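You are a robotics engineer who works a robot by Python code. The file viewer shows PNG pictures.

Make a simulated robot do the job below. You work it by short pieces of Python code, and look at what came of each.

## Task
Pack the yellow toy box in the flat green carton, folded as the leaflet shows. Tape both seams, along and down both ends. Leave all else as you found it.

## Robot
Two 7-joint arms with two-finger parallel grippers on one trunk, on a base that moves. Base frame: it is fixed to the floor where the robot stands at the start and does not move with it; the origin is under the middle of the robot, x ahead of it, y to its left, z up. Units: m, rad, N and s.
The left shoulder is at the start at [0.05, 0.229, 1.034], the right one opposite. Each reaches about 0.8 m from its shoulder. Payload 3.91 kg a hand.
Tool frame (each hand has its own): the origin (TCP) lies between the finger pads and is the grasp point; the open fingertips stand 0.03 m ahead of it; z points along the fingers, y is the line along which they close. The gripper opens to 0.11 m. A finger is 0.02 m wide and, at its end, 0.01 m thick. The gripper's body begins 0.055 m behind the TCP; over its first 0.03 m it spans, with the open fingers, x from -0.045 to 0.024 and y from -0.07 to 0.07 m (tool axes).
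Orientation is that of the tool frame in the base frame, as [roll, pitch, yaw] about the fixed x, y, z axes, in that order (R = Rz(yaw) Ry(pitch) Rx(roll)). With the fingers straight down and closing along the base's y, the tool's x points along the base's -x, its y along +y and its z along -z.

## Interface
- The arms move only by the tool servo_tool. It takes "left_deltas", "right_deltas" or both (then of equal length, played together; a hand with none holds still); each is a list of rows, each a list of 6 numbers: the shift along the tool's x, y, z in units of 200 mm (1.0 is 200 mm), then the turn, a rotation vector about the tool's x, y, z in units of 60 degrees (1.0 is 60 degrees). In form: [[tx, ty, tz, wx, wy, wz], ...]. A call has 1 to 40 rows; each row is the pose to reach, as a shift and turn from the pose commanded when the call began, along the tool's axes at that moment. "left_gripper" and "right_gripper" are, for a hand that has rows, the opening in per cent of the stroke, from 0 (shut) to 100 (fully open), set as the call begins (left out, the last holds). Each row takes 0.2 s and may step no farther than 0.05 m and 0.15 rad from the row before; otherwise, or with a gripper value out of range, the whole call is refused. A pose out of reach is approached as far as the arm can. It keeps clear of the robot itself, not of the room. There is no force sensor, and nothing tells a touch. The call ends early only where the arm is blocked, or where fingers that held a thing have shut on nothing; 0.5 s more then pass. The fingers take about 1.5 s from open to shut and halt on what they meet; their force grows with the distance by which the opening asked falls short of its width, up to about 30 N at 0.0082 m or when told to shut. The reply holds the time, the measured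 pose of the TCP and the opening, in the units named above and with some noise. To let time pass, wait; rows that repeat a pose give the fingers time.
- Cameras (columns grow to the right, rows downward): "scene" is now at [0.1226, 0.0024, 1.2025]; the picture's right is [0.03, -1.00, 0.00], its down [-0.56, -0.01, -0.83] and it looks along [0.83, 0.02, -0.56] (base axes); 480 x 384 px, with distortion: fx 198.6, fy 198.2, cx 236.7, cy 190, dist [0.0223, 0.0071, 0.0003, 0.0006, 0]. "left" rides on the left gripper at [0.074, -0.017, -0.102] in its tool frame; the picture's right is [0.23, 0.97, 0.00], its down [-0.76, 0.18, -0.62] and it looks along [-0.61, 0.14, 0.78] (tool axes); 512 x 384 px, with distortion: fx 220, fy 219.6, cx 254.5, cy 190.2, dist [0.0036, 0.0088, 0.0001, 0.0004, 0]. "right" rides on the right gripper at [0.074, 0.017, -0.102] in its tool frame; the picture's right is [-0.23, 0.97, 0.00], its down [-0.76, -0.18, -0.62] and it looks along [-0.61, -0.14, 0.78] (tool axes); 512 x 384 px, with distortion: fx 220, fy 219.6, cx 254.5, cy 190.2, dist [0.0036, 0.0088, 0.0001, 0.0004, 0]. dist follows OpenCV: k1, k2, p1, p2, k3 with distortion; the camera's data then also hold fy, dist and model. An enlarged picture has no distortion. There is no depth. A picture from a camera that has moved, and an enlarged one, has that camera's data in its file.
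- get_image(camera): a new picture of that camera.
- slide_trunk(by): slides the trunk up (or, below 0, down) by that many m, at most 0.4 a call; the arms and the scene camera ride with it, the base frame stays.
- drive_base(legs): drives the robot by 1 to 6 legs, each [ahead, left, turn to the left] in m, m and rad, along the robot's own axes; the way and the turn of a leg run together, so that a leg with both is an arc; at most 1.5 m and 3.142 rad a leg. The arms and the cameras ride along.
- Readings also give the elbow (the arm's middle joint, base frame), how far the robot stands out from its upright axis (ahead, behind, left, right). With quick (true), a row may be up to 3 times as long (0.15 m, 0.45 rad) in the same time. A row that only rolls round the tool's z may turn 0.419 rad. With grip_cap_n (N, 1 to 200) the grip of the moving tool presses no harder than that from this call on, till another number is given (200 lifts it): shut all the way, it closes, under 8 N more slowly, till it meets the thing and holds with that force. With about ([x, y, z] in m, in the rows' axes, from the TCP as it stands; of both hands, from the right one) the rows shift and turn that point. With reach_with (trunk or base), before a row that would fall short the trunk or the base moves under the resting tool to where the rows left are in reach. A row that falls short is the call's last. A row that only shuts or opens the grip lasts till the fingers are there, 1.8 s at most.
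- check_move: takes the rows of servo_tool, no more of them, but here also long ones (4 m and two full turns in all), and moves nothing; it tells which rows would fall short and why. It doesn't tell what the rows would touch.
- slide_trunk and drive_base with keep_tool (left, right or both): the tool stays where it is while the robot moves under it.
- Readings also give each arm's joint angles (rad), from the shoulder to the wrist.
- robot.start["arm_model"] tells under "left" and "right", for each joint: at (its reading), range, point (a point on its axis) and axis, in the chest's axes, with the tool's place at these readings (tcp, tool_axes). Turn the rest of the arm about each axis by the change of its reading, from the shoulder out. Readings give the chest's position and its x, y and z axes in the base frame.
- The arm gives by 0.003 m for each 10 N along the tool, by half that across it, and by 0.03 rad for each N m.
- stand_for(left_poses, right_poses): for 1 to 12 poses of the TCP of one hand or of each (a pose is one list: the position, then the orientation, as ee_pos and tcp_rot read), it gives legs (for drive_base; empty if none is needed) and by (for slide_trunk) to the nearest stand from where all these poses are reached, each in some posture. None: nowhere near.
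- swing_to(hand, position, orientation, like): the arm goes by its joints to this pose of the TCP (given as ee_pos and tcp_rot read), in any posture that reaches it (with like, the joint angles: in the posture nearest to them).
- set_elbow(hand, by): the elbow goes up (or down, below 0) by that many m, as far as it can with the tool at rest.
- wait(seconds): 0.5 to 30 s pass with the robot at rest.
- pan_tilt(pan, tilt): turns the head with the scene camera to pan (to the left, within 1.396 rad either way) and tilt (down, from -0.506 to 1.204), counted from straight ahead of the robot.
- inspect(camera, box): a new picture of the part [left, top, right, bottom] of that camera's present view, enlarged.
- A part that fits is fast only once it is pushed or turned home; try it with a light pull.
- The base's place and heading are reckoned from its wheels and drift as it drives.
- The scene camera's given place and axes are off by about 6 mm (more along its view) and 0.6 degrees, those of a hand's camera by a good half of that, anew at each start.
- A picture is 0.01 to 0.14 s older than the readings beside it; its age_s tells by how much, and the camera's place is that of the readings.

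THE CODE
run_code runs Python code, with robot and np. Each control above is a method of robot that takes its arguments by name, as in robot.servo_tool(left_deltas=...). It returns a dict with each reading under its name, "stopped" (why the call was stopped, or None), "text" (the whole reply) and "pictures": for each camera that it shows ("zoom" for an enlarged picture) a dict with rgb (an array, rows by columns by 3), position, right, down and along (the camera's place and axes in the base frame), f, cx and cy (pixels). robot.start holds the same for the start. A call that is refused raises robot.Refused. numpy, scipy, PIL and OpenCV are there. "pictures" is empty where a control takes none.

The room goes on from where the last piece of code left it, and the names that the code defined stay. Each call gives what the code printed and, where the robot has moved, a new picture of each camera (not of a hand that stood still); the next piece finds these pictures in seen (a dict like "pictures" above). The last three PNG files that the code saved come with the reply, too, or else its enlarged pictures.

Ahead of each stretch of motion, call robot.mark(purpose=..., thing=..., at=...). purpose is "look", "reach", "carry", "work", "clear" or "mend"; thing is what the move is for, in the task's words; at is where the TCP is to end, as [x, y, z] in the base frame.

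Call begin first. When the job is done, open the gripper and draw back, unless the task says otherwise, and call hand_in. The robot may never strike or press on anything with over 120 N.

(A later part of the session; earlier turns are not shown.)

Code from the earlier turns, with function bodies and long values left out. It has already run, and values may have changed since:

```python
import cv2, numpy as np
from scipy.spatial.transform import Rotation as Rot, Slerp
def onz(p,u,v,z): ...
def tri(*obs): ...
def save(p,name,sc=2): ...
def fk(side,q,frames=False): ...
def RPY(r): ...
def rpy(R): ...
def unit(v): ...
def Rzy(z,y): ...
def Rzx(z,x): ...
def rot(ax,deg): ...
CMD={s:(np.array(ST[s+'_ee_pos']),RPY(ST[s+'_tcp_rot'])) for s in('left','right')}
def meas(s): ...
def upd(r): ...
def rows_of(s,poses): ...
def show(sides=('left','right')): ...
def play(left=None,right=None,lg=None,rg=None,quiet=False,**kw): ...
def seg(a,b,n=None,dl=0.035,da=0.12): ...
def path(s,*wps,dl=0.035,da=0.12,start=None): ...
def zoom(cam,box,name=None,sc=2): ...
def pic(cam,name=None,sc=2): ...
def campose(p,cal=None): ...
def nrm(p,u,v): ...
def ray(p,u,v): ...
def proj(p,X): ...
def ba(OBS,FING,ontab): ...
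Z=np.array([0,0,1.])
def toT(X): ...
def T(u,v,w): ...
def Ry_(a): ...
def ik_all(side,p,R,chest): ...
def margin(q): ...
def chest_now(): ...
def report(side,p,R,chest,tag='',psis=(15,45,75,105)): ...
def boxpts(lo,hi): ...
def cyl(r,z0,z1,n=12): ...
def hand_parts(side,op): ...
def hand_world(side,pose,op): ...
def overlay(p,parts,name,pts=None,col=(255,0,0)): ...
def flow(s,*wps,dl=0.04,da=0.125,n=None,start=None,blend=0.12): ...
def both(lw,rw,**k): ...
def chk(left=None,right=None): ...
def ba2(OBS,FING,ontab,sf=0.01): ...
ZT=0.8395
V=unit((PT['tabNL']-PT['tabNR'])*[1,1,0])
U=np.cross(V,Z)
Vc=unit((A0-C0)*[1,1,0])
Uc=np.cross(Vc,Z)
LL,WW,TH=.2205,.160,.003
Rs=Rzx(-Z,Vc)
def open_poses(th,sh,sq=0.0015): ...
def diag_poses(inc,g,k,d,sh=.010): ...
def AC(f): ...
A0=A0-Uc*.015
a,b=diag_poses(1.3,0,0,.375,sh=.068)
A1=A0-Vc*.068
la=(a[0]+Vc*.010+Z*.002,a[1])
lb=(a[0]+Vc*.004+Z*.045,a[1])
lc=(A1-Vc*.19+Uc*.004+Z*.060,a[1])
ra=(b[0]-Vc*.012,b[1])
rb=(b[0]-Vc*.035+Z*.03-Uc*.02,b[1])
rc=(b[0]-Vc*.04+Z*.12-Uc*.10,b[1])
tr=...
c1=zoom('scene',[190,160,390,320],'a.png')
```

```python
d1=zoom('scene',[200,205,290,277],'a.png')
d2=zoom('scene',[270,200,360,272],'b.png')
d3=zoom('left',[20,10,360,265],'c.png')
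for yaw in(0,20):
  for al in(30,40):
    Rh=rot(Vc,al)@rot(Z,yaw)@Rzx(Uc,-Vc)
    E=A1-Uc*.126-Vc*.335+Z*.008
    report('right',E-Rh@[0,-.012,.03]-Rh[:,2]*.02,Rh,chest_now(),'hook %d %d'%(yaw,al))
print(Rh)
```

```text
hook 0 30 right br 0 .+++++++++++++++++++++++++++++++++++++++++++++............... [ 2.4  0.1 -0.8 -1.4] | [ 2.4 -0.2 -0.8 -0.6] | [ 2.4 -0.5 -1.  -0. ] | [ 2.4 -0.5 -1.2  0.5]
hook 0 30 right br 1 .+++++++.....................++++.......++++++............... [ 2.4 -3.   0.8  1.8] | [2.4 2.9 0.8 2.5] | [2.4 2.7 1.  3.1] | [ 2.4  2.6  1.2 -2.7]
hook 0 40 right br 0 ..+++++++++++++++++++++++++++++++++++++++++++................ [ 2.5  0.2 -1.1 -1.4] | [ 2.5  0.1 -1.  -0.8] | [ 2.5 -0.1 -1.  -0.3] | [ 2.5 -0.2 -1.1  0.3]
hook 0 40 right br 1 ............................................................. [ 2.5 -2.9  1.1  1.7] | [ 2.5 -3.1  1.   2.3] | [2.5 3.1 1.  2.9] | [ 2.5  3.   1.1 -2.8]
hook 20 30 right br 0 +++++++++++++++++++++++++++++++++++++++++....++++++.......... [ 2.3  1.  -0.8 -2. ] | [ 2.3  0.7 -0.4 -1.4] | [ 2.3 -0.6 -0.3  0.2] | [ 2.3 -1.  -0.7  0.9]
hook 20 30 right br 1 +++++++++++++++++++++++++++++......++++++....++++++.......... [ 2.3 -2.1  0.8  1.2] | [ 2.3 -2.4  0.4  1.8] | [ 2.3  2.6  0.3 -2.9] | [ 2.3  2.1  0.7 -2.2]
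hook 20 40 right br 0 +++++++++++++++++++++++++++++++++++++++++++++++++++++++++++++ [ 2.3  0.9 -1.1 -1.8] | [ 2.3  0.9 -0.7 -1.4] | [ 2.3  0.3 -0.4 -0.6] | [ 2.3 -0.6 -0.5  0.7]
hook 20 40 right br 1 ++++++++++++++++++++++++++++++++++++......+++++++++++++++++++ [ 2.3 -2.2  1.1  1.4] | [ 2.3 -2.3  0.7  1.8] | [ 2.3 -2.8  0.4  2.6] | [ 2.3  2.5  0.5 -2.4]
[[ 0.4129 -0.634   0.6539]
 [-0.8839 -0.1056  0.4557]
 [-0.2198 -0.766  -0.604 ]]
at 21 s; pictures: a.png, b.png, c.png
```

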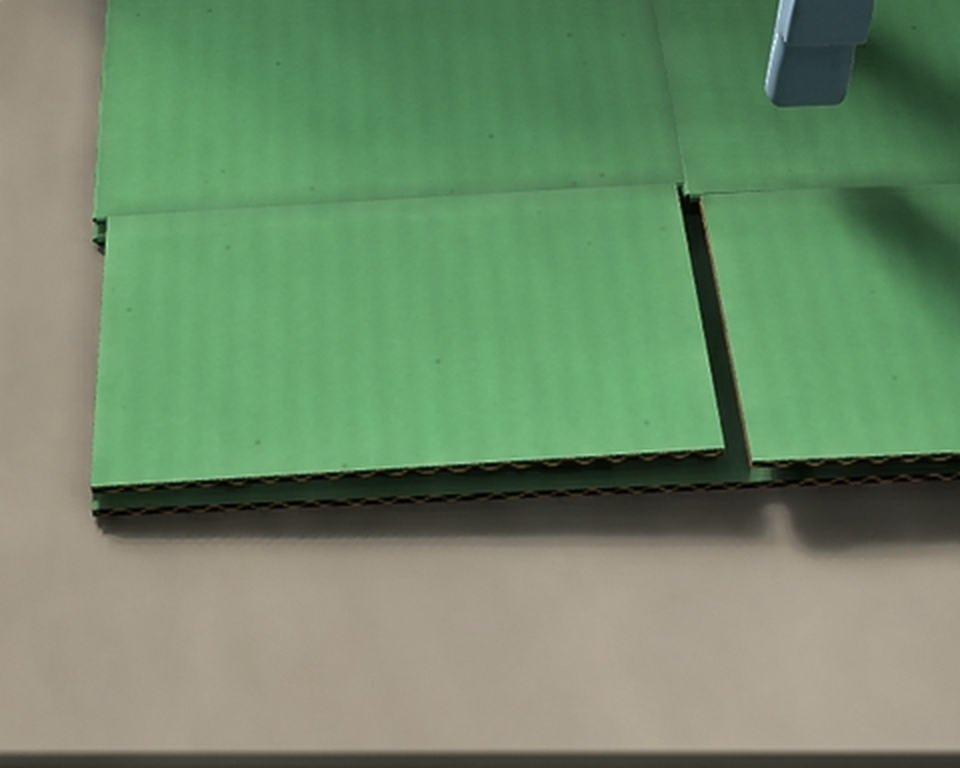

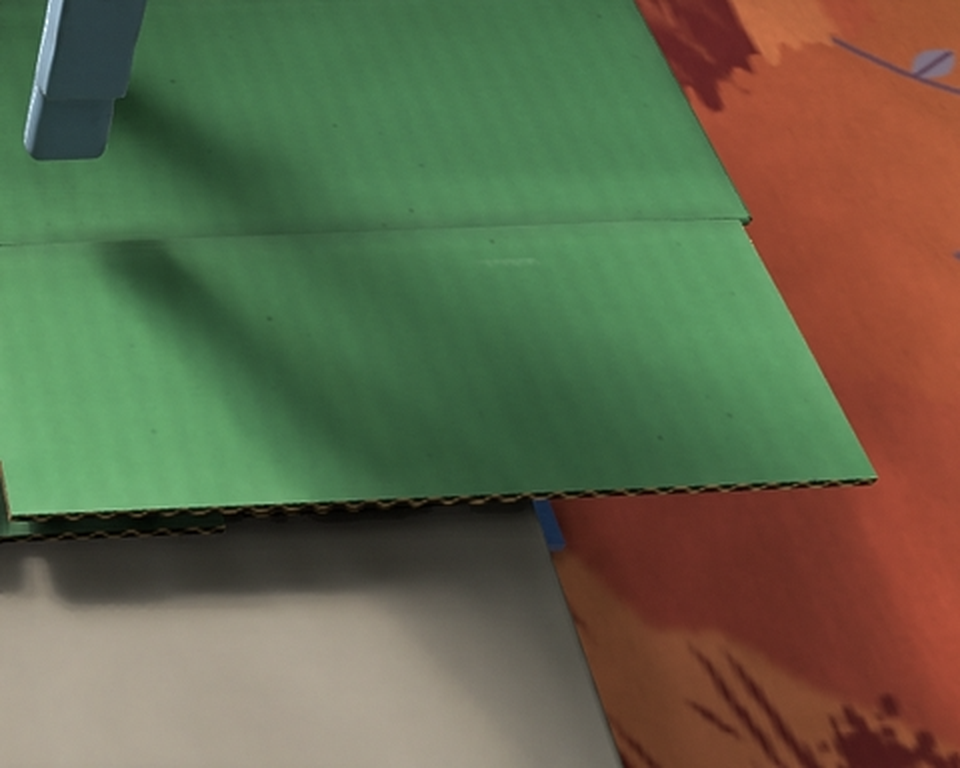

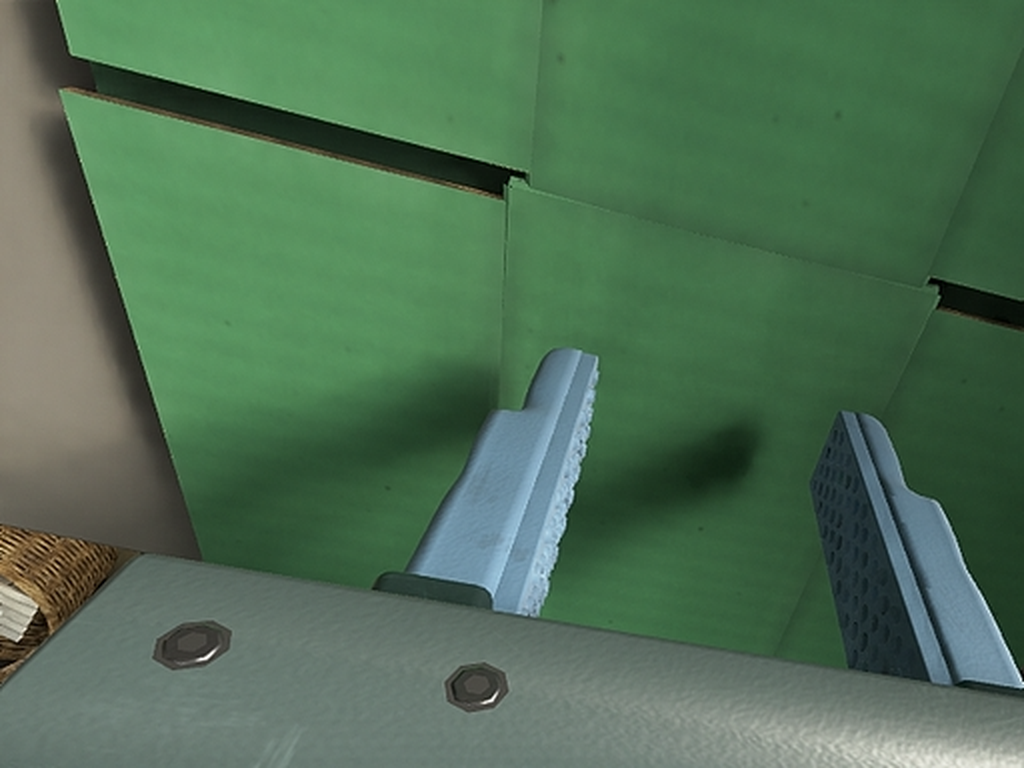

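```python
sl=tri((d1,752,461),(d3,60,93));sw=tri((d1,724,449),(d3,70,56));sr=tri((d1,702,196),(d3,505,200));print(toT(sl[0]),sl[1],toT(sw[0]),sw[1],toT(sr[0]),sr[1])
e1=onz(d2,9,513,ZT+.0127);e2=onz(d2,877,479,ZT+.0127);h2=onz(d2,744,221,ZT+.0127);print(toT(e1),toT(e2),toT(h2))
pr=pic('right');print(toT(onz(pr,407,119,ZT+.0127)))
Vc=unit((e1-e2)*[1,1,0]);Uc=np.cross(Vc,Z);print(np.degrees(np.arctan2(Uc@V,Uc@U)))
Rh=rot(Z,-8)@Rzx(Vc,Uc);print(Rh)   # camera on the far side; tool y points down
OPH=.03
E=e2+Vc*.048-Z*.003          # underside of the flap's edge where the finger corner goes
def hookpose(du,dz): return (E+Uc*du+Z*dz-Rh@[.0095,OPH/2,.03],Rh)
pre=hookpose(-.010,-.003)
report('right',*pre,chest_now(),'hook')
mid=(pre[0]-Vc*.035-Uc*.03+Z*.012,Rh)
lc2=(lc[0]-Z*.0155,lc[1])
trr=flow('right',mid,pre);tl=flow('left',lc2,n=len(trr))
robot.mark(purpose='reach',thing='flat green carton',at=pre[0].tolist())
if chk(left=tl,right=trr): play(left=tl,right=trr,rg=OPH/.11*100)
d2=zoom('scene',[290,200,380,272],'b.png')
d4=zoom('right',[170,80,350,215],'c.png')
```

```text
[0.0638 0.1324 0.0149] [0.0003, 0.0003] [0.0671 0.1389 0.0148] [0.0001, 0.0001] [0.1434 0.1361 0.0142] [0.0002, 0.0002]
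[0.0656 0.1327 0.0127] [ 0.0744 -0.0811  0.0127] [ 0.1539 -0.0787  0.0127]
[ 0.0752 -0.0808  0.0127]
2.36255650864372
[[ 0.9998  0.     -0.0204]
 [ 0.0204  0.      0.9998]
 [ 0.     -1.      0.    ]]
hook right br 0 .....................+++++++++++..............++++........... [ 1.4  2.1 -1.7  3.1] | [ 1.4  2.5 -1.5  2.8] | [ 1.4  3.  -1.3  2.5] | [ 1.4 -2.8 -1.3  2.2]
hook right br 1 .......+++++++#################################+++........... [ 1.4 -1.   1.7 -0.1] | [ 1.4 -0.6  1.5 -0.3] | [ 1.4 -0.2  1.3 -0.6] | [ 1.4  0.3  1.3 -1. ]
every row is in reach
left p [ 0.6743 -0.3188  0.8846] err mm [-1.1 -1.   0.6] rot err [ 0.  -0.1 -0.2] open 0.0499 q [1.389, -0.335, -1.574, 0.571, 1.431, -1.457, -0.618] elb [0.4513, -0.1251, 1.1089]
right p [ 0.5504 -0.5078  0.8634] err mm [ 1.4 -1.5  2.2] rot err [-0.1 -0.1  0.2] open 0.0297 q [0.862, 1.189, -1.649, 1.365, 0.101, 1.325, -0.803] elb [0.3482, -0.7583, 1.0746]
t 25.7 chest [0.1353, -0.2694, 1.1614] base [0.1349, -0.2663, 0.125] stopped None
at 26 s; pictures: scene, right, left, b.png, c.png
```

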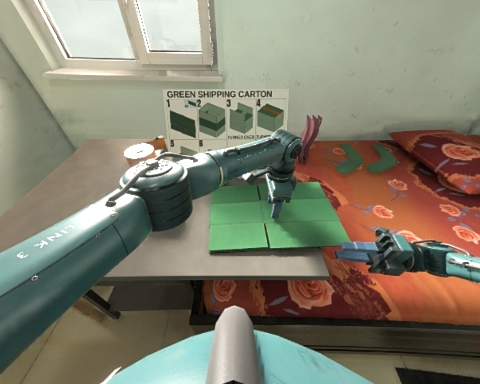

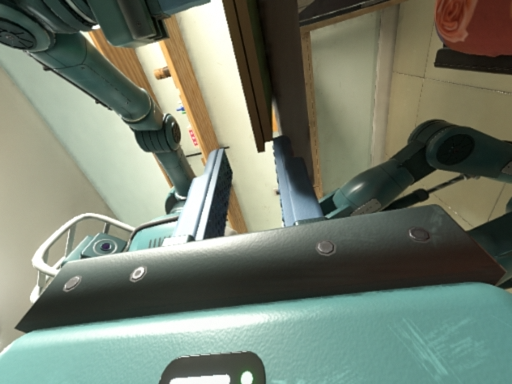

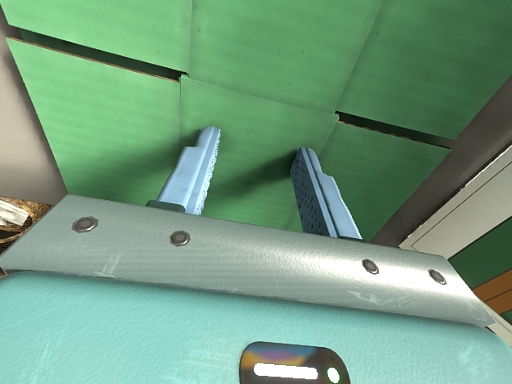

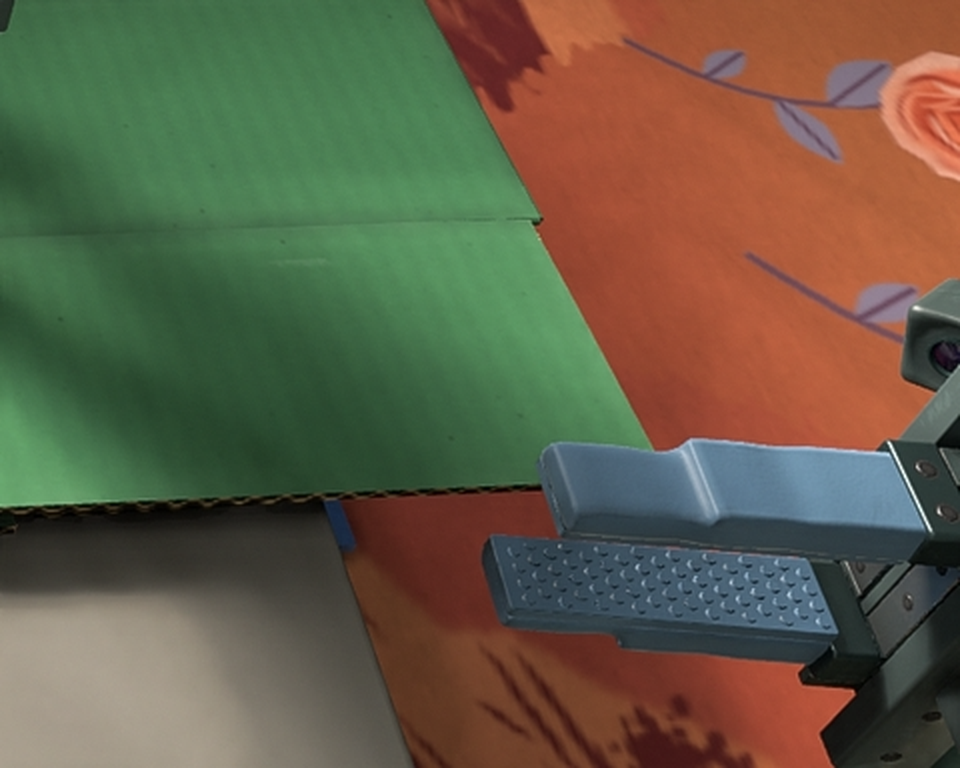

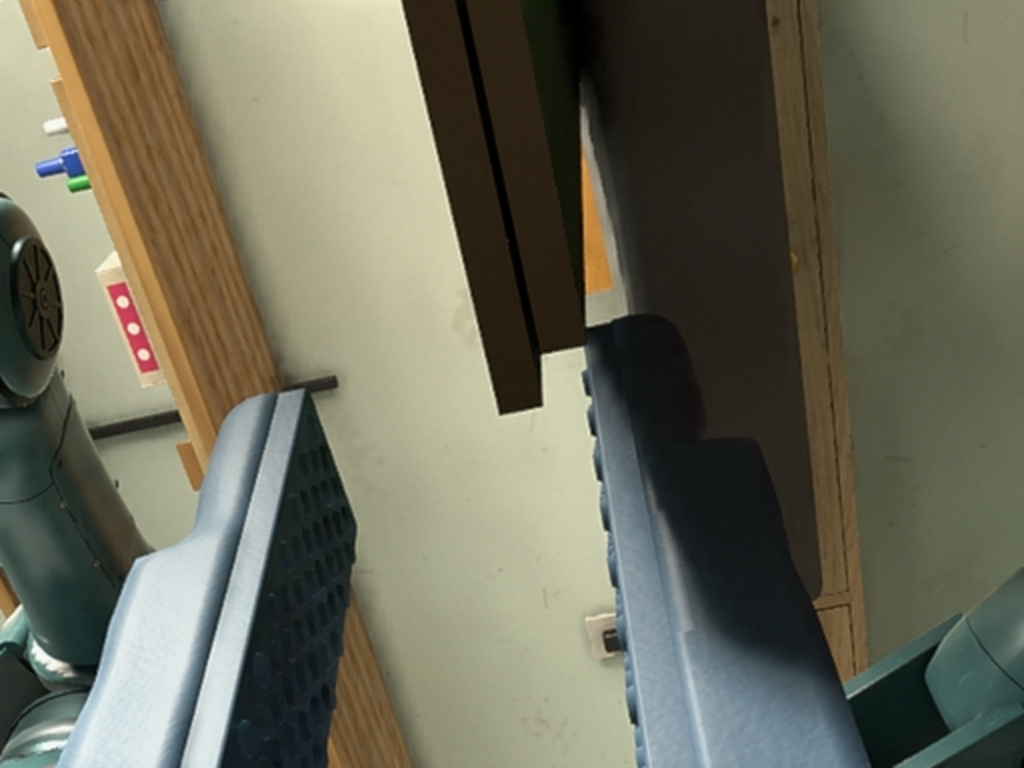

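```python
def onplane(p,u,v,X,n):
    o,d=ray(p,u,v);return o+d*((X-o)@n)/(d@n)
pm,Rm=meas('right');tip=pm+Rm@[.0095,.0297/2+.0006,.03]
print('tip',toT(tip),proj(d4,tip),proj(d2,tip), toT(tri((d4,585,329),(d2,493,536))[0]))
for uv in((499,415),(542,406),(541,353),(584,345)): print(toT(onplane(d4,*uv,e2,Vc)))
print('edge in scene',toT(onz(d2,480,488,ZT+.0127)),toT(onz(d2,480,488,ZT+.0145)))
```

```text
tip [ 0.0636 -0.0352  0.0084] [[574.6021 334.3833]] [[490.9784 528.6907]] [ 0.0633 -0.0357  0.0069]
[ 0.0757 -0.081   0.0137]
[ 0.0757 -0.081   0.0106]
[ 0.0796 -0.0809  0.0098]
[ 0.0795 -0.0809  0.0068]
edge in scene [ 0.0721 -0.0342  0.0127] [ 0.071  -0.0332  0.0145]
at 26 s; pictures: none, as the robot has not moved
```

```python
def about(pose,c,ax,deg):
    Rr=rot(ax,deg);return (c+Rr@(pose[0]-c),Rr@pose[1])
p1=(CMD['right'][0]+Uc*.0125,Rh);p2=(p1[0]+Z*.0028,Rh)
HG=T(.1555,-.078,.0115)
trr=[(CMD['right'][0]+Uc*.008,Rh),p1,p2]+[about(p2,HG,Vc,a) for a in(3,8,14,20,25,27)]
robot.mark(purpose='work',thing='flat green carton',at=trr[-1][0].tolist())
play(right=trr)
d2=zoom('scene',[230,170,380,290],'b.png')
d4=zoom('right',[150,20,390,200],'c.png')
```

```text
right p [ 0.5752 -0.5036  0.9043] err mm [-1.9 -1.9 -0.2] rot err [0.  0.2 0.2] open 0.0307 q [1.058, 1.222, -1.723, 1.417, 0.056, 1.274, -0.192] elb [0.3557, -0.7586, 1.1005]
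t 27.9 chest [0.1361, -0.269, 1.1635] base [0.1349, -0.2663, 0.125] stopped None
at 28 s; pictures: scene, right, left, b.png, c.png
```

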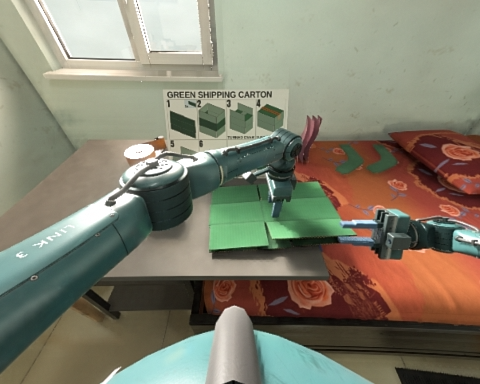

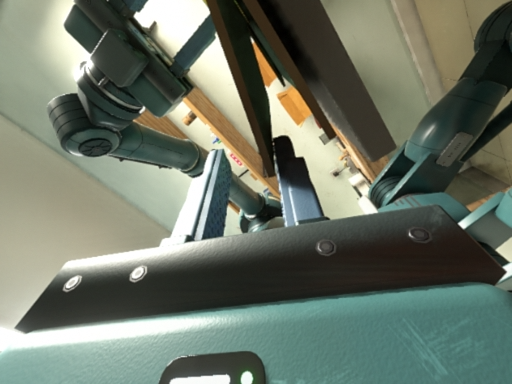

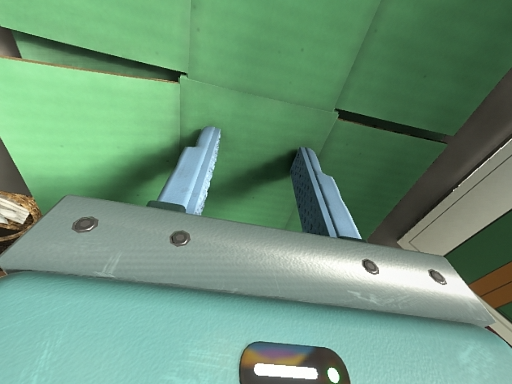

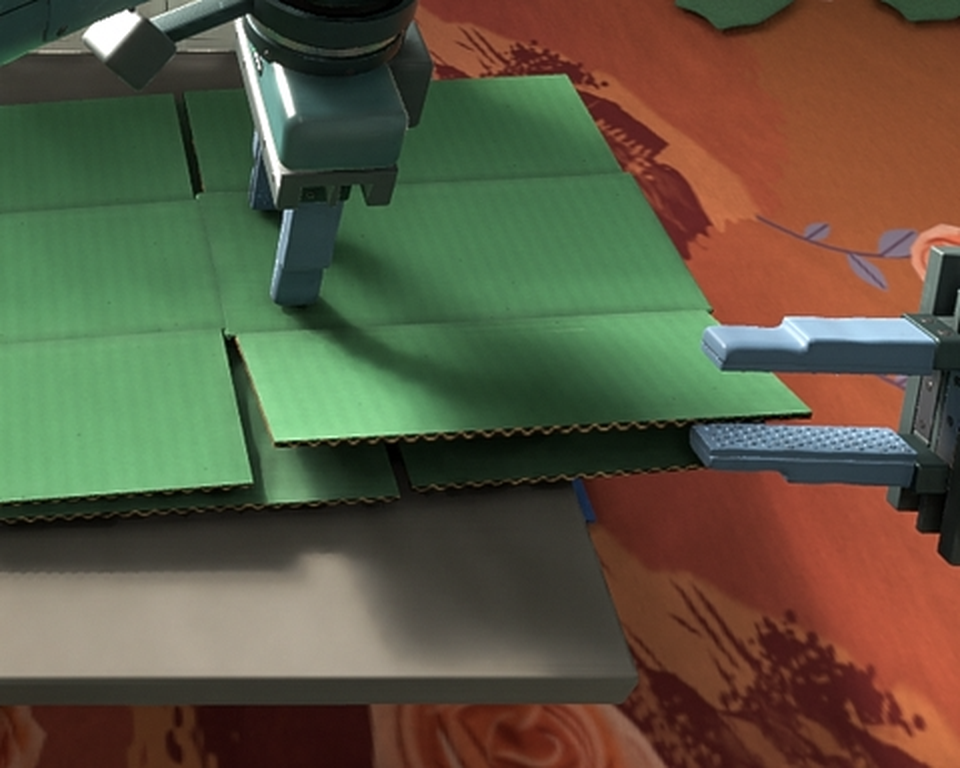

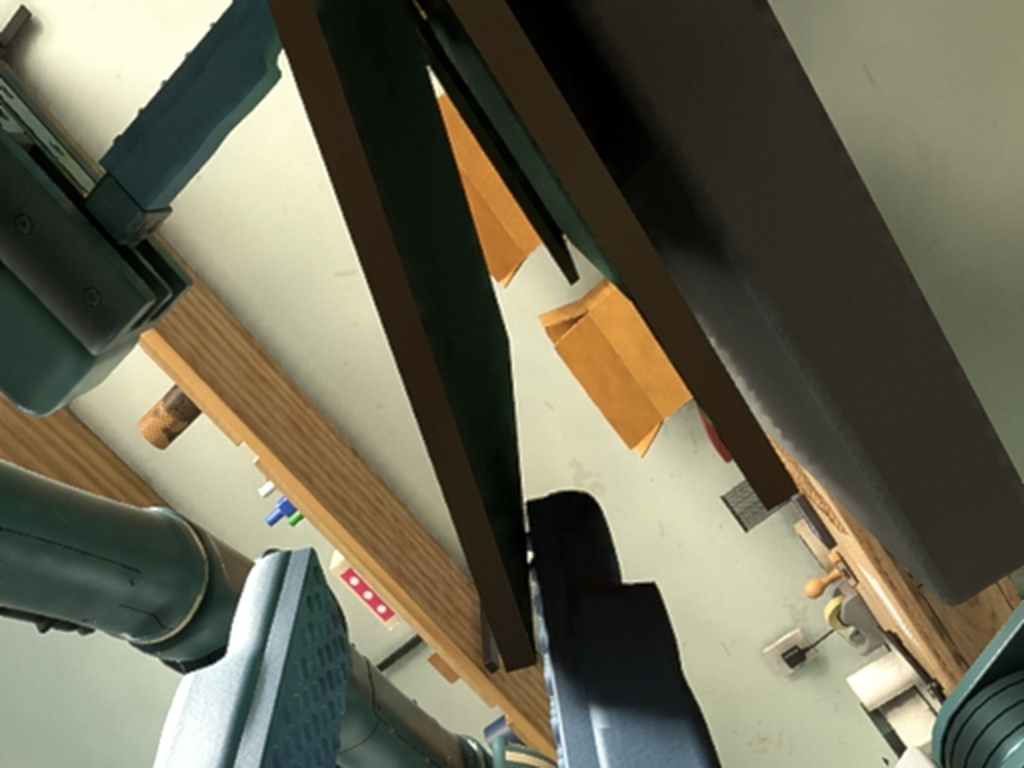

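```python
pm,Rm=meas('right')
for uv in((505,671),(535,665),(268,0),(314,0),(767,507),(798,492)):
    X=onplane(d4,*uv,e2,Vc);print(toT(X),'tool',Rm.T@(X-pm))
X=tri((d4,505,671),(d2,811,411));print(toT(X[0]),X[1],Rm.T@(X[0]-pm))
X=tri((d4,509,340),(d2,275,447));print(toT(X[0]),X[1],Rm.T@(X[0]-pm))
X=tri((d4,527,501),(d2,695,423));print(toT(X[0]),X[1],Rm.T@(X[0]-pm))
d5=zoom('scene',[310,210,370,258],'a.png')
```

```text
[ 0.0836 -0.0807  0.0493] tool [ 0.0152  0.0108 -0.0161]
[ 0.0822 -0.0807  0.0465] tool [ 0.0152  0.014  -0.0161]
[ 0.1384 -0.0784  0.0281] tool [ 0.0731  0.0046 -0.0082]
[ 0.1362 -0.0785  0.0255] tool [ 0.0724  0.008  -0.0083]
[ 0.0816 -0.0808  0.0197] tool [ 0.0268  0.0381 -0.0145]
[ 0.081  -0.0808  0.0168] tool [ 0.0276  0.041  -0.0144]
[ 0.0837 -0.0816  0.0489] [0.0003, 0.0003] [ 0.0155  0.0111 -0.017 ]
[0.0711 0.1309 0.0439] [0.0003, 0.0003] [-0.0145  0.0173  0.1937]
[ 0.0823 -0.0373  0.0432] [0.0004, 0.0004] [0.0124 0.016  0.0273]
at 28 s; pictures: a.png
```

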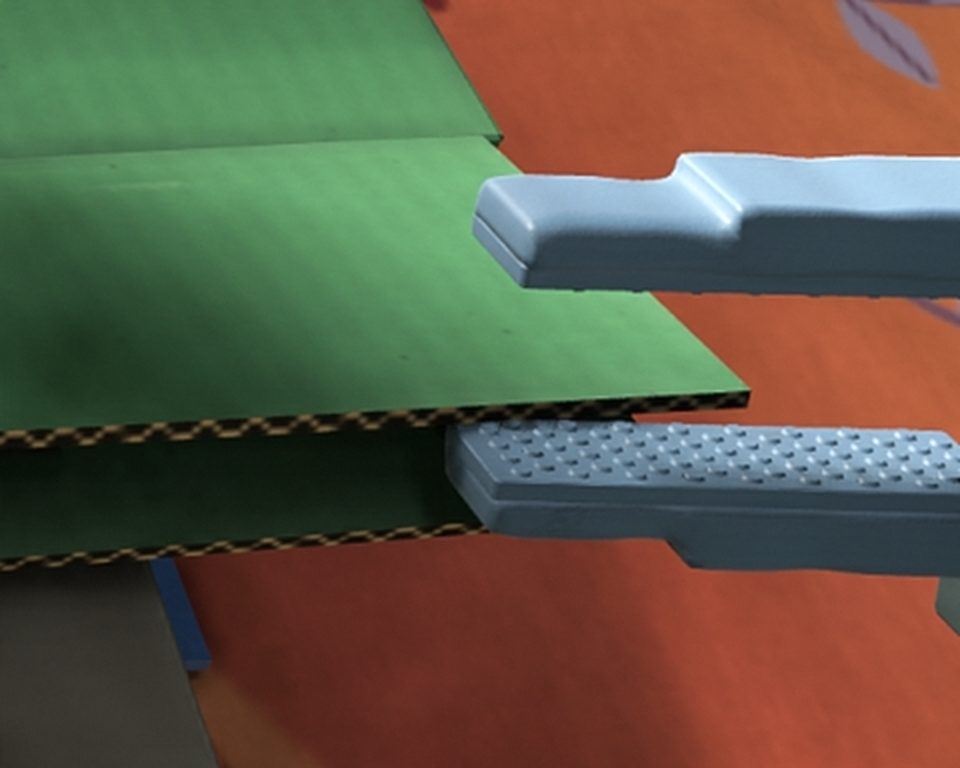

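```python
from scipy.spatial import cKDTree
HL,HW,FL=.092,.0845,.080
def carton(c,F,th,top=(0,0,0,0),bot=(0,0,0,0)):
    """c: corner A at mid height; F columns: along first long wall, inward normal, tube axis. flaps: degrees inward"""
    ex,ey,ez=F.T;t=np.radians(th);w=ex*np.cos(t)+ey*np.sin(t);K=[c,c+ex*LL,c+ex*LL+w*WW,c+w*WW];P={}
    nw=-ex*np.sin(t)+ey*np.cos(t);N=[ey,nw,-ey,-nw]
    for i in range(4):
        a,b=K[i],K[(i+1)%4];l=np.linalg.norm(b-a);d=(b-a)/l;h=(HL if i%2==0 else HW)/2
        P['w%d'%i]=boxpts([0,-TH,-h],[l,0,h])@np.array([d,N[i],ez])+a
        for nm,sg,an in(('t',1,top[i]),('b',-1,bot[i])):
            an=np.radians(an);f=sg*ez*np.cos(an)+N[i]*np.sin(an);n=N[i]*np.cos(an)-sg*ez*np.sin(an)
            P['%s%d'%(nm,i)]=boxpts([.0035,-TH,0],[l-.0035,0,FL])@np.array([d,n,f])+a+sg*ez*h
    return P
def samp(v,h=.005):
    if len(v)==8:
        e=[v[4]-v[0],v[2]-v[0],v[1]-v[0]];g=np.meshgrid(*[np.linspace(0,1,int(np.ceil(np.linalg.norm(x)/h))+1) for x in e]);g=np.stack([x.ravel() for x in g],1)
        g=g[((g==0)|(g==1)).any(1)];return v[0]+g@np.array(e)
    n=len(v)//2;a,b=v[:n],v[n:];rg=lambda a:np.vstack([a+(np.roll(a,1,0)-a)*t for t in(0,.25,.5,.75)]);a,b=rg(a),rg(b)
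    m=int(np.ceil(np.linalg.norm(b[0]-a[0])/h))+1
    return np.vstack([a+(b-a)*t for t in np.linspace(0,1,m)]+[x.mean(0)+(x-x.mean(0))*t for x in(a,b) for t in(.2,.4,.6,.8)])
def cloud(P,skip=()):
    ks=[k for k in P if not any(k.startswith(s) for s in skip)];pts=[samp(P[k]) for k in ks]
    return np.vstack(pts),np.concatenate([[k]*len(p) for k,p in zip(ks,pts)])
def clear(P,Q,sp=(),sq=()):
    a,la=cloud(P,sp);b,lb=cloud(Q,sq);d,i=cKDTree(b).query(a,distance_upper_bound=.06);j=d.argmin()
    return '>60' if d[j]>.06 else '%d %s/%s'%(d[j]*1e3,la[j],lb[i[j]])
def hand_parts(side,op):
    s=1 if side=='left' else -1;h=op/2;P={}
    for n,g in(('f+',1),('f-',-1)):
        P[n+'tip']=boxpts([-.0097,g*h,.009],[.0097,g*(h+.0105),.03]);P[n]=boxpts([-.01,g*h,-.042],[.01,g*(h+.015),.009]);P['m'+n]=boxpts([-.012,g*h,-.072],[.012,g*(h+.015),-.042])
    P['rail']=boxpts([-.024,-.056,-.075],[.024,.056,-.055])
    P['house']=boxpts([-.024,-.056,-.105],[.024,.056,-.075]);P['bump']=boxpts([-.045,-.02,-.122],[-.024,.02,-.078])
    P['neck']=cyl(.038,-.165,-.105);P['wrist']=cyl(.045,-.23,-.165)
    M=np.array([[s*.23,.97,0],[-.76,s*.18,-.62],[-.61,s*.14,.78]]).T
    P['cam']=boxpts([-.015,-.015,-.022],[.015,.015,.003])@M.T+[.074,-s*.017,-.102]
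    P['camarm']=boxpts([.035,-.008,-.135],[.085,.008,-.108])@rot(Z,-s*13).T
    return P
def low(P): k=min(P,key=lambda k:P[k][:,2].min());return '%d %s'%((P[k][:,2].min()-ZT)*1e3,k)
HG=T(.1555,-.078,.0118)
g0=(HG+Vc*.021-Uc*.057,Rh);gp=about(g0,HG,Vc,29)
pa=about((g0[0]+Z*.0135,Rh),HG+Z*.003,Vc,24)
trr=seg(CMD['right'],pa,n=3)
robot.mark(purpose='reach',thing='flat green carton',at=gp[0].tolist())
play(right=trr,quiet=True)
play(right=seg(pa,gp,n=3),rg=0)
An=tri((d1,93,219),(c1,93,318))
An=onz(d1,93,219,ZT+.0065);A1=An+Uc*HW/2;A1[2]=ZT+TH;print(toT(A1))
FC=np.column_stack([-Vc,Z,-Uc])
Rp=rot(Z,-30)@rot(Vc,32)@Rzx(Uc,Z)
pin=(A1-Uc*(HL/2+FL-.014)-Vc*.192-Rp@[-.0095,0,.03],Rp)
report('left',*pin,chest_now(),'pin')
def rarc(th): return (gp[0]+WW*(-Vc*(np.cos(np.radians(th))-1)+Z*(np.sin(np.radians(th))-.042)),gp[1])
for th in(3,30,60,90,110):
    Cn=carton(A1,FC,th,(0,0,-29,0));HLw=hand_world('left',pin,0);HRw=hand_world('right',rarc(th),.003)
    print(th,clear(HLw,HRw),'|',clear(HLw,Cn,sq=('t0',)),'|',clear(HRw,Cn,sq=('t2',)),low(HLw))
report('right',*rarc(110),chest_now(),'arc')
d2=zoom('scene',[190,160,390,320]);overlay(d2,{**carton(A1,FC,2.5,(0,0,-29,0)),**hand_world('left',meas('left'),.05)},'a.png')
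```

```text
right p [ 0.6038 -0.4965  0.8822] err mm [ 0.8 -0.1  3.3] rot err [-0.3 -0.9  0.6] open 0.0032 q [1.037, 1.096, -1.712, 1.243, 0.056, 1.323, -0.178] elb [0.3793, -0.7358, 1.0821]
t 29.8 chest [0.136, -0.2688, 1.1636] base [0.135, -0.2662, 0.125] stopped None
[0.1842 0.3014 0.003 ]
pin left br 0 ................+++++######################################## [ 1.9 -0.4 -1.  -3. ] | [ 1.9 -0.4 -1.1 -2.5] | [ 1.9 -0.2 -1.3 -2.1] | [ 1.9 -0.1 -1.3 -1.6]
pin left br 1 .............++++++++++++++++................................ [1.9 2.7 1.  0.2] | [1.9 2.8 1.1 0.6] | [1.9 2.9 1.3 1.1] | [1.9 3.1 1.3 1.5]
3 >60 | 11 f-/t3 | 11 f+/t1 2 f+tip
30 >60 | 9 rail/t3 | 13 f+/t1 2 f+tip
60 >60 | 19 f+tip/t1 | 14 f+/t1 2 f+tip
90 56 cam/f+tip | 14 f+tip/t1 | 15 f+/t1 2 f+tip
110 31 cam/rail | 8 f+tip/t1 | 14 f+/t1 2 f+tip
arc right br 0 ..++++#############################+++........++++++......... [ 1.9  1.7 -1.4 -2. ] | [ 1.9  2.  -1.  -2.1] | [ 1.9  2.6 -0.6 -2.6] | [ 1.9 -2.7 -0.6  3. ]
arc right br 1 ..++++###########################################+++......... [ 1.9 -1.5  1.4  1.1] | [ 1.9 -1.1  1.   1. ] | [ 1.9 -0.5  0.6  0.6] | [ 1.9  0.4  0.6 -0.2]
at 30 s; pictures: scene, right, a.png
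```

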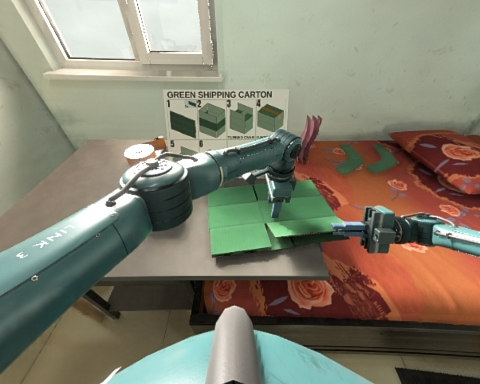

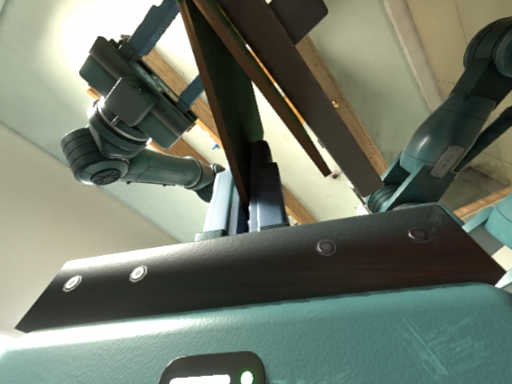

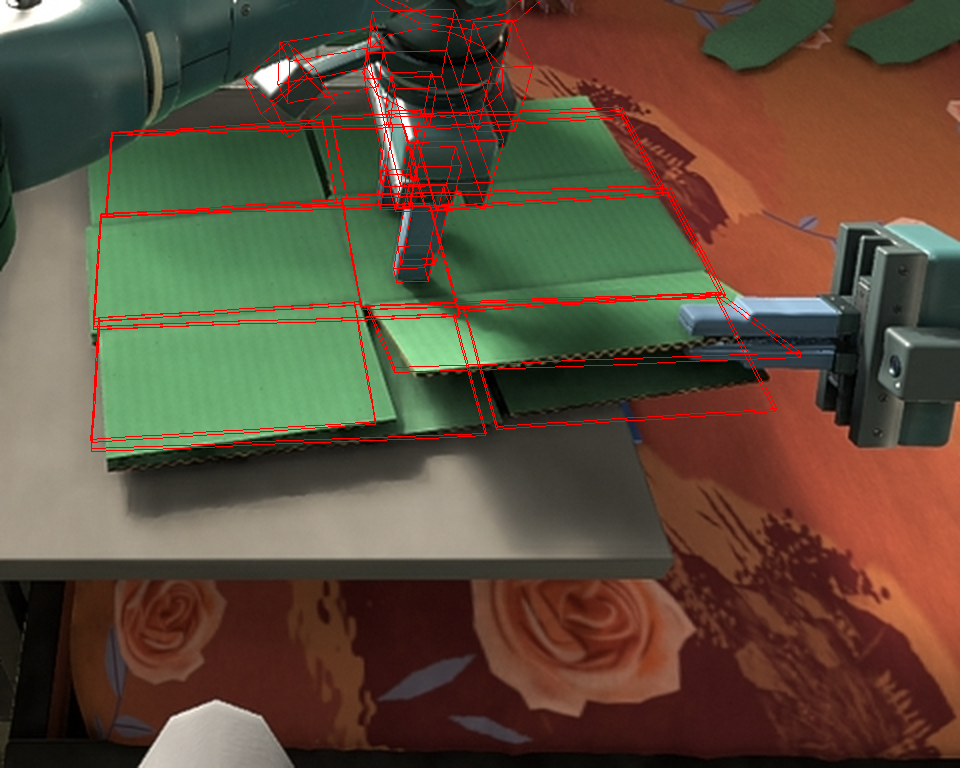

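```python
d1=zoom('scene',[200,200,290,272],'a.png')
d2=zoom('scene',[260,195,360,275],'b.png')
d3=zoom('left',[0,0,360,270],'c.png')
```

```text
at 30 s; pictures: a.png, b.png, c.png
```

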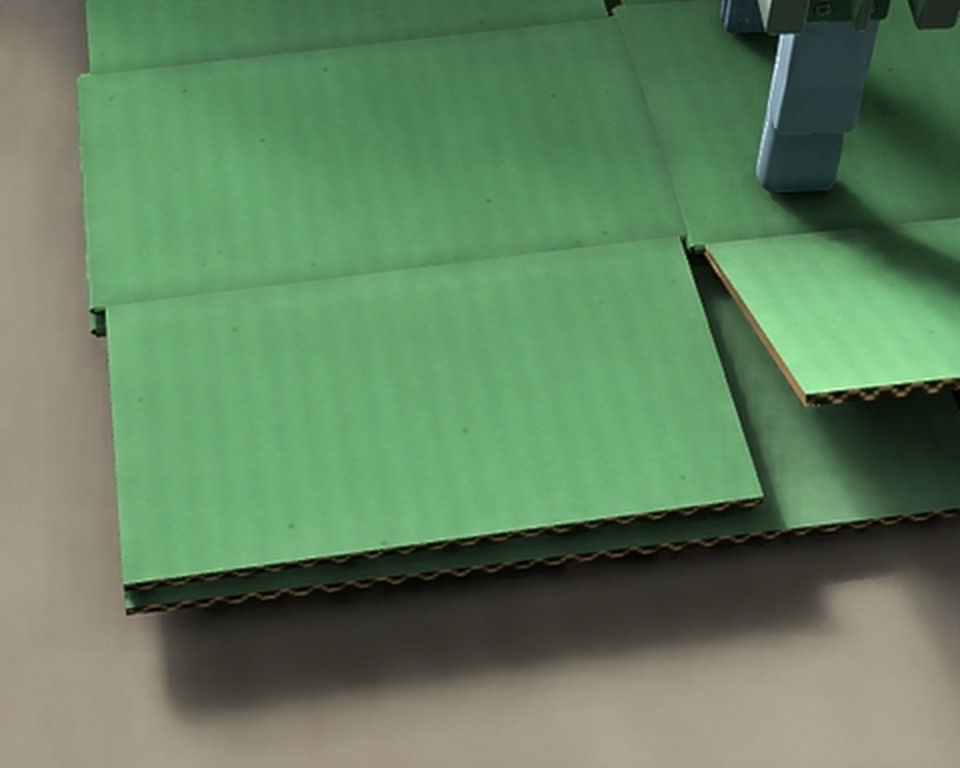

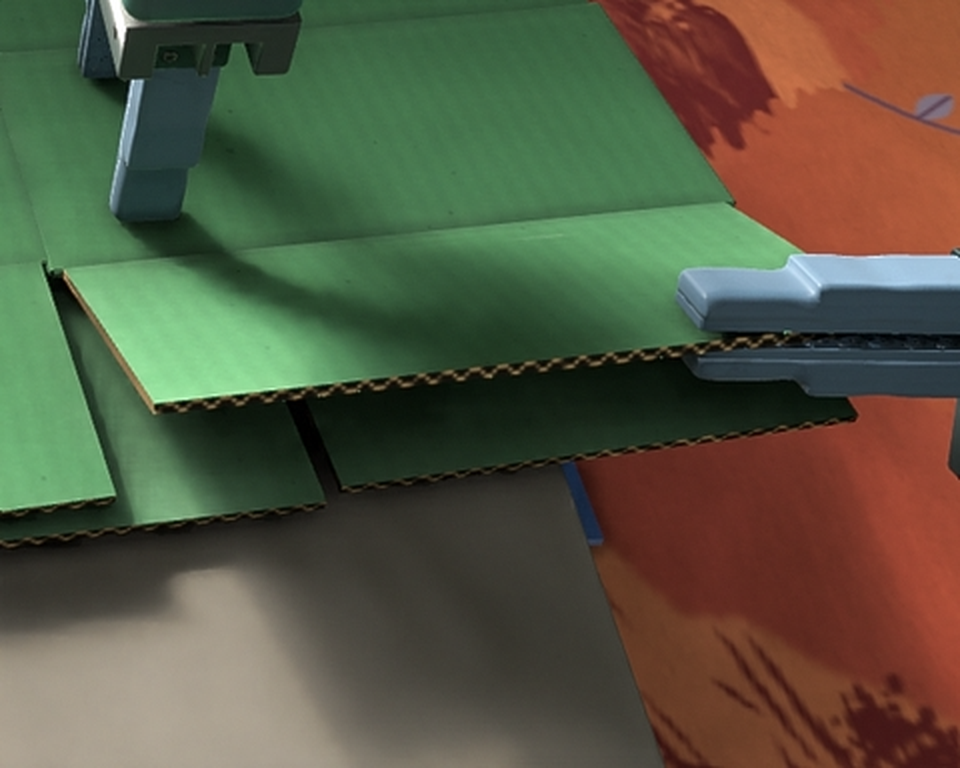

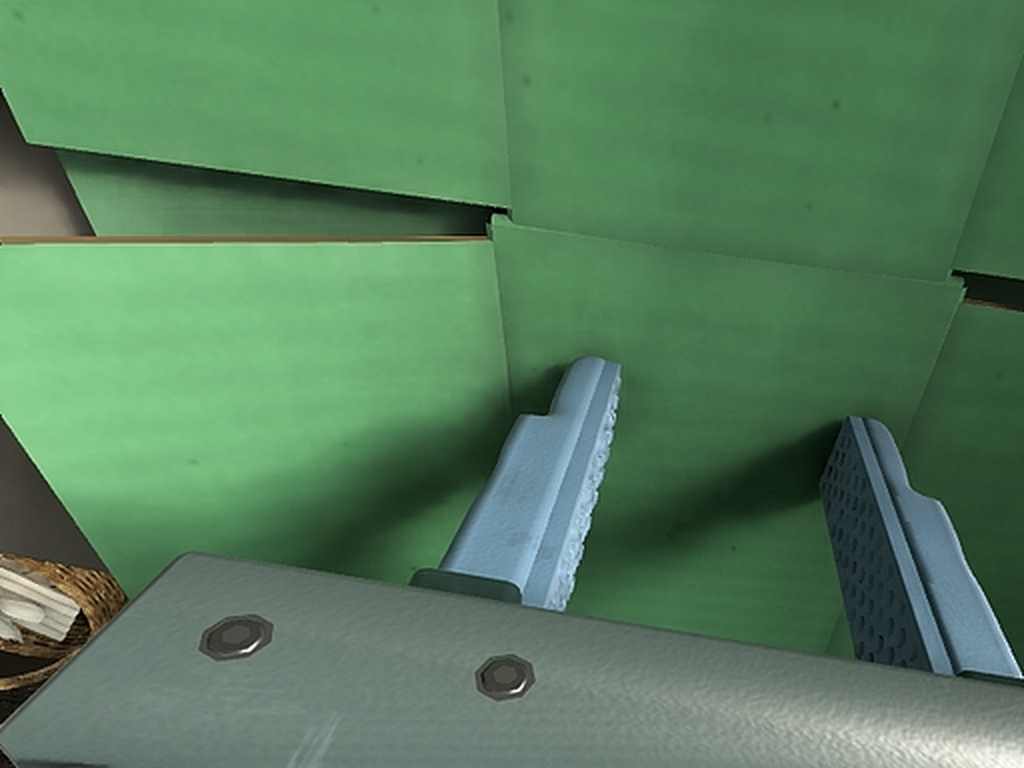

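```python
pm,Rm=meas('right');n_=Rm[:,1];X0=pm-n_*.0016
hl=onplane(d2,66,271,X0,n_);hr=onplane(d2,728,202,X0,n_);el=onplane(d2,156,403,X0,n_);er=onplane(d2,790,335,X0,n_)
for X in(hl,hr,el,er): print(toT(X),Rm.T@(X-pm))
print(np.linalg.norm(hl-hr),np.linalg.norm(hl-el))
X=tri((d1,708,248),(d3,493,238));print('hl',toT(X[0]),X[1],Rm.T@(X[0]-pm))
X=tri((d1,762,495),(d3,28,143));print('W tip',toT(X[0]),X[1])
X=tri((d1,606,15),(d3,952,270));print('far root',toT(X[0]),X[1])
d4=zoom('right',[120,0,440,240],'c.png')
```

```text
[0.1416 0.1348 0.0183] [ 0.0242 -0.0016  0.1974]
[ 0.1766 -0.078   0.0073] [ 0.0807 -0.0016 -0.011 ]
[0.07   0.1238 0.0569] [-0.0557 -0.0016  0.1786]
[ 0.0961 -0.0509  0.0493] [-0.0123 -0.0016  0.0072]
0.21590187911904435 0.08207355719324796
hl [0.1431 0.1351 0.0156] [0.0008, 0.0008] [0.0267 0.     0.198 ]
W tip [0.0672 0.1302 0.0185] [0.0001, 0.0001]
far root [0.2278 0.1551 0.0176] [0.0002, 0.0002]
at 30 s; pictures: c.png
```

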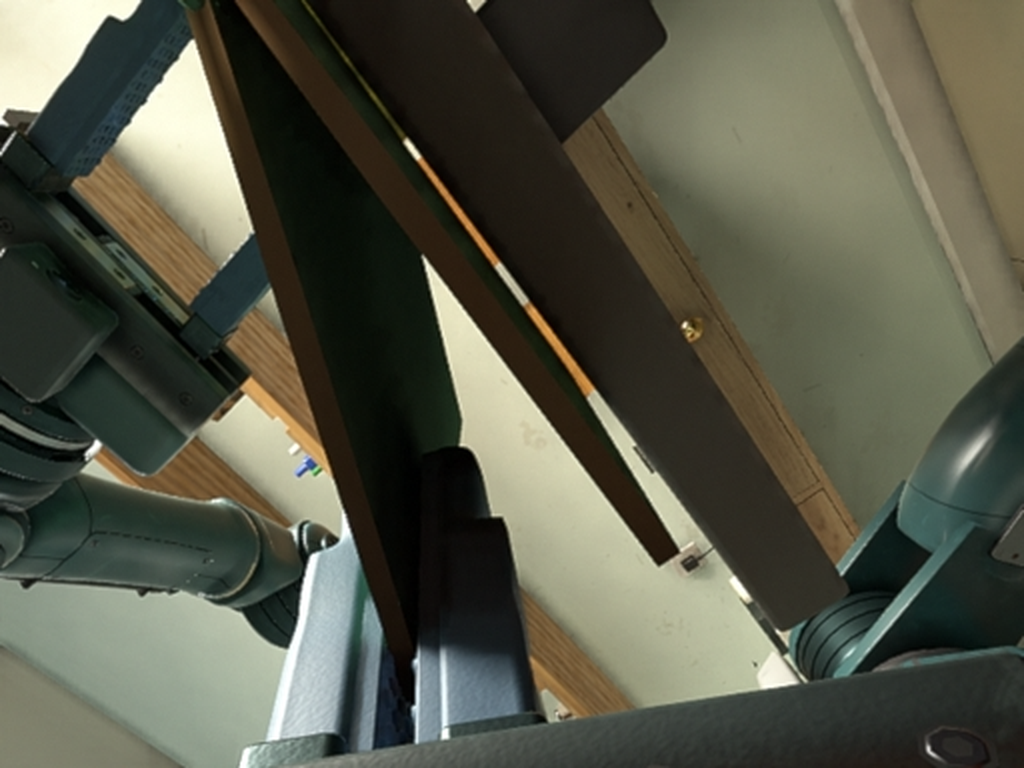

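```python
hT=np.array([.080,0,-.011]);dT=unit([-.054,0,.209])
def flap_hand(hinge,along,phi_dir):
    """right hand's pose for a crease point, crease direction and the flap's direction from the crease"""
    yw=np.cross(along,-phi_dir);B=np.column_stack([along,yw,np.cross(along,yw)]);Bt=np.column_stack([dT,[0,1,0],np.cross(dT,[0,1,0])]);R=B@Bt.T
    return hinge-R@hT,R
fd=lambda phi:-Uc*np.cos(np.radians(phi))+Z*np.sin(np.radians(phi))
gp=flap_hand(HG+Z*.0005,Vc,fd(31));print(toT(gp[0]),toT(CMD['right'][0]),np.degrees(Rot.from_matrix(gp[1]@CMD['right'][1].T).as_rotvec()))
prepin=(pin[0]-Rp[:,2]*.025+Z*.004,Rp)
l0=CMD['left'];sl_=lambda a,b,t:a@Rot.from_rotvec(Rot.from_matrix(a.T@b).as_rotvec()*t).as_matrix()
w1=(l0[0]+Z*.06-Uc*.01+Vc*.015,sl_(l0[1],Rp,.08));w2=(T(.04,.15,.085),sl_(l0[1],Rp,.6))
tl=flow('left',w1,w2,prepin);trr=[CMD['right']]+flow('right',gp,n=5)
Cn=carton(A1,FC,2.5,(0,0,-31,0))
print([clear(hand_world('left',p,.03 if i<4 else 0),Cn) for i,p in enumerate(tl)])
robot.mark(purpose='reach',thing='flat green carton',at=pin[0].tolist())
if chk(left=tl,right=trr): play(left=tl,right=trr,lg=0)
d2=zoom('scene',[190,160,390,320]);overlay(d2,Cn,'a.png')
d3=zoom('left',[100,20,400,245]);overlay(d3,Cn,'b.png',pin[0]+Rp@[-.0095,0,.03])
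```

```text
[ 0.0903 -0.05    0.0508] [ 0.1048 -0.0591  0.0394] [-3.5204  1.4556 -5.6181]
['18 f-tip/w2', '50 f-tip/w2', '51 f-tip/t2', '41 f-tip/t2', '41 f-tip/t2', '33 f-tip/t2', '24 f-tip/t2', '17 f-tip/t2', '13 f-tip/t2', '8 f+tip/t2', '11 f+tip/t2', '18 f+tip/t2', '14 f+tip/t2', '10 f+tip/t2', '7 f+tip/t2', '5 f-tip/t2', '6 f-tip/t2', '8 f-tip/t2', '11 f-tip/t2', '12 f-tip/t2']
every row is in reach
left p [ 0.5182 -0.3237  0.8861] err mm [-2.  -2.   2.4] rot err [0.2 0.1 0.1] open 0.0001 q [1.616, -0.108, -2.241, 2.014, 0.257, -1.356, -0.969] elb [0.4698, -0.0485, 1.1662]
right p [ 0.588  -0.4901  0.8921] err mm [ 0.6 -1.   1.8] rot err [ 0.7 -0.6 -0. ] open 0.0029 q [1.07, 1.22, -1.751, 1.468, 0.087, 1.115, -0.166] elb [0.3534, -0.7599, 1.1]
t 34.2 chest [0.1362, -0.2688, 1.1637] base [0.135, -0.2663, 0.125] stopped None
at 34 s; pictures: scene, right, left, a.png, b.png
```

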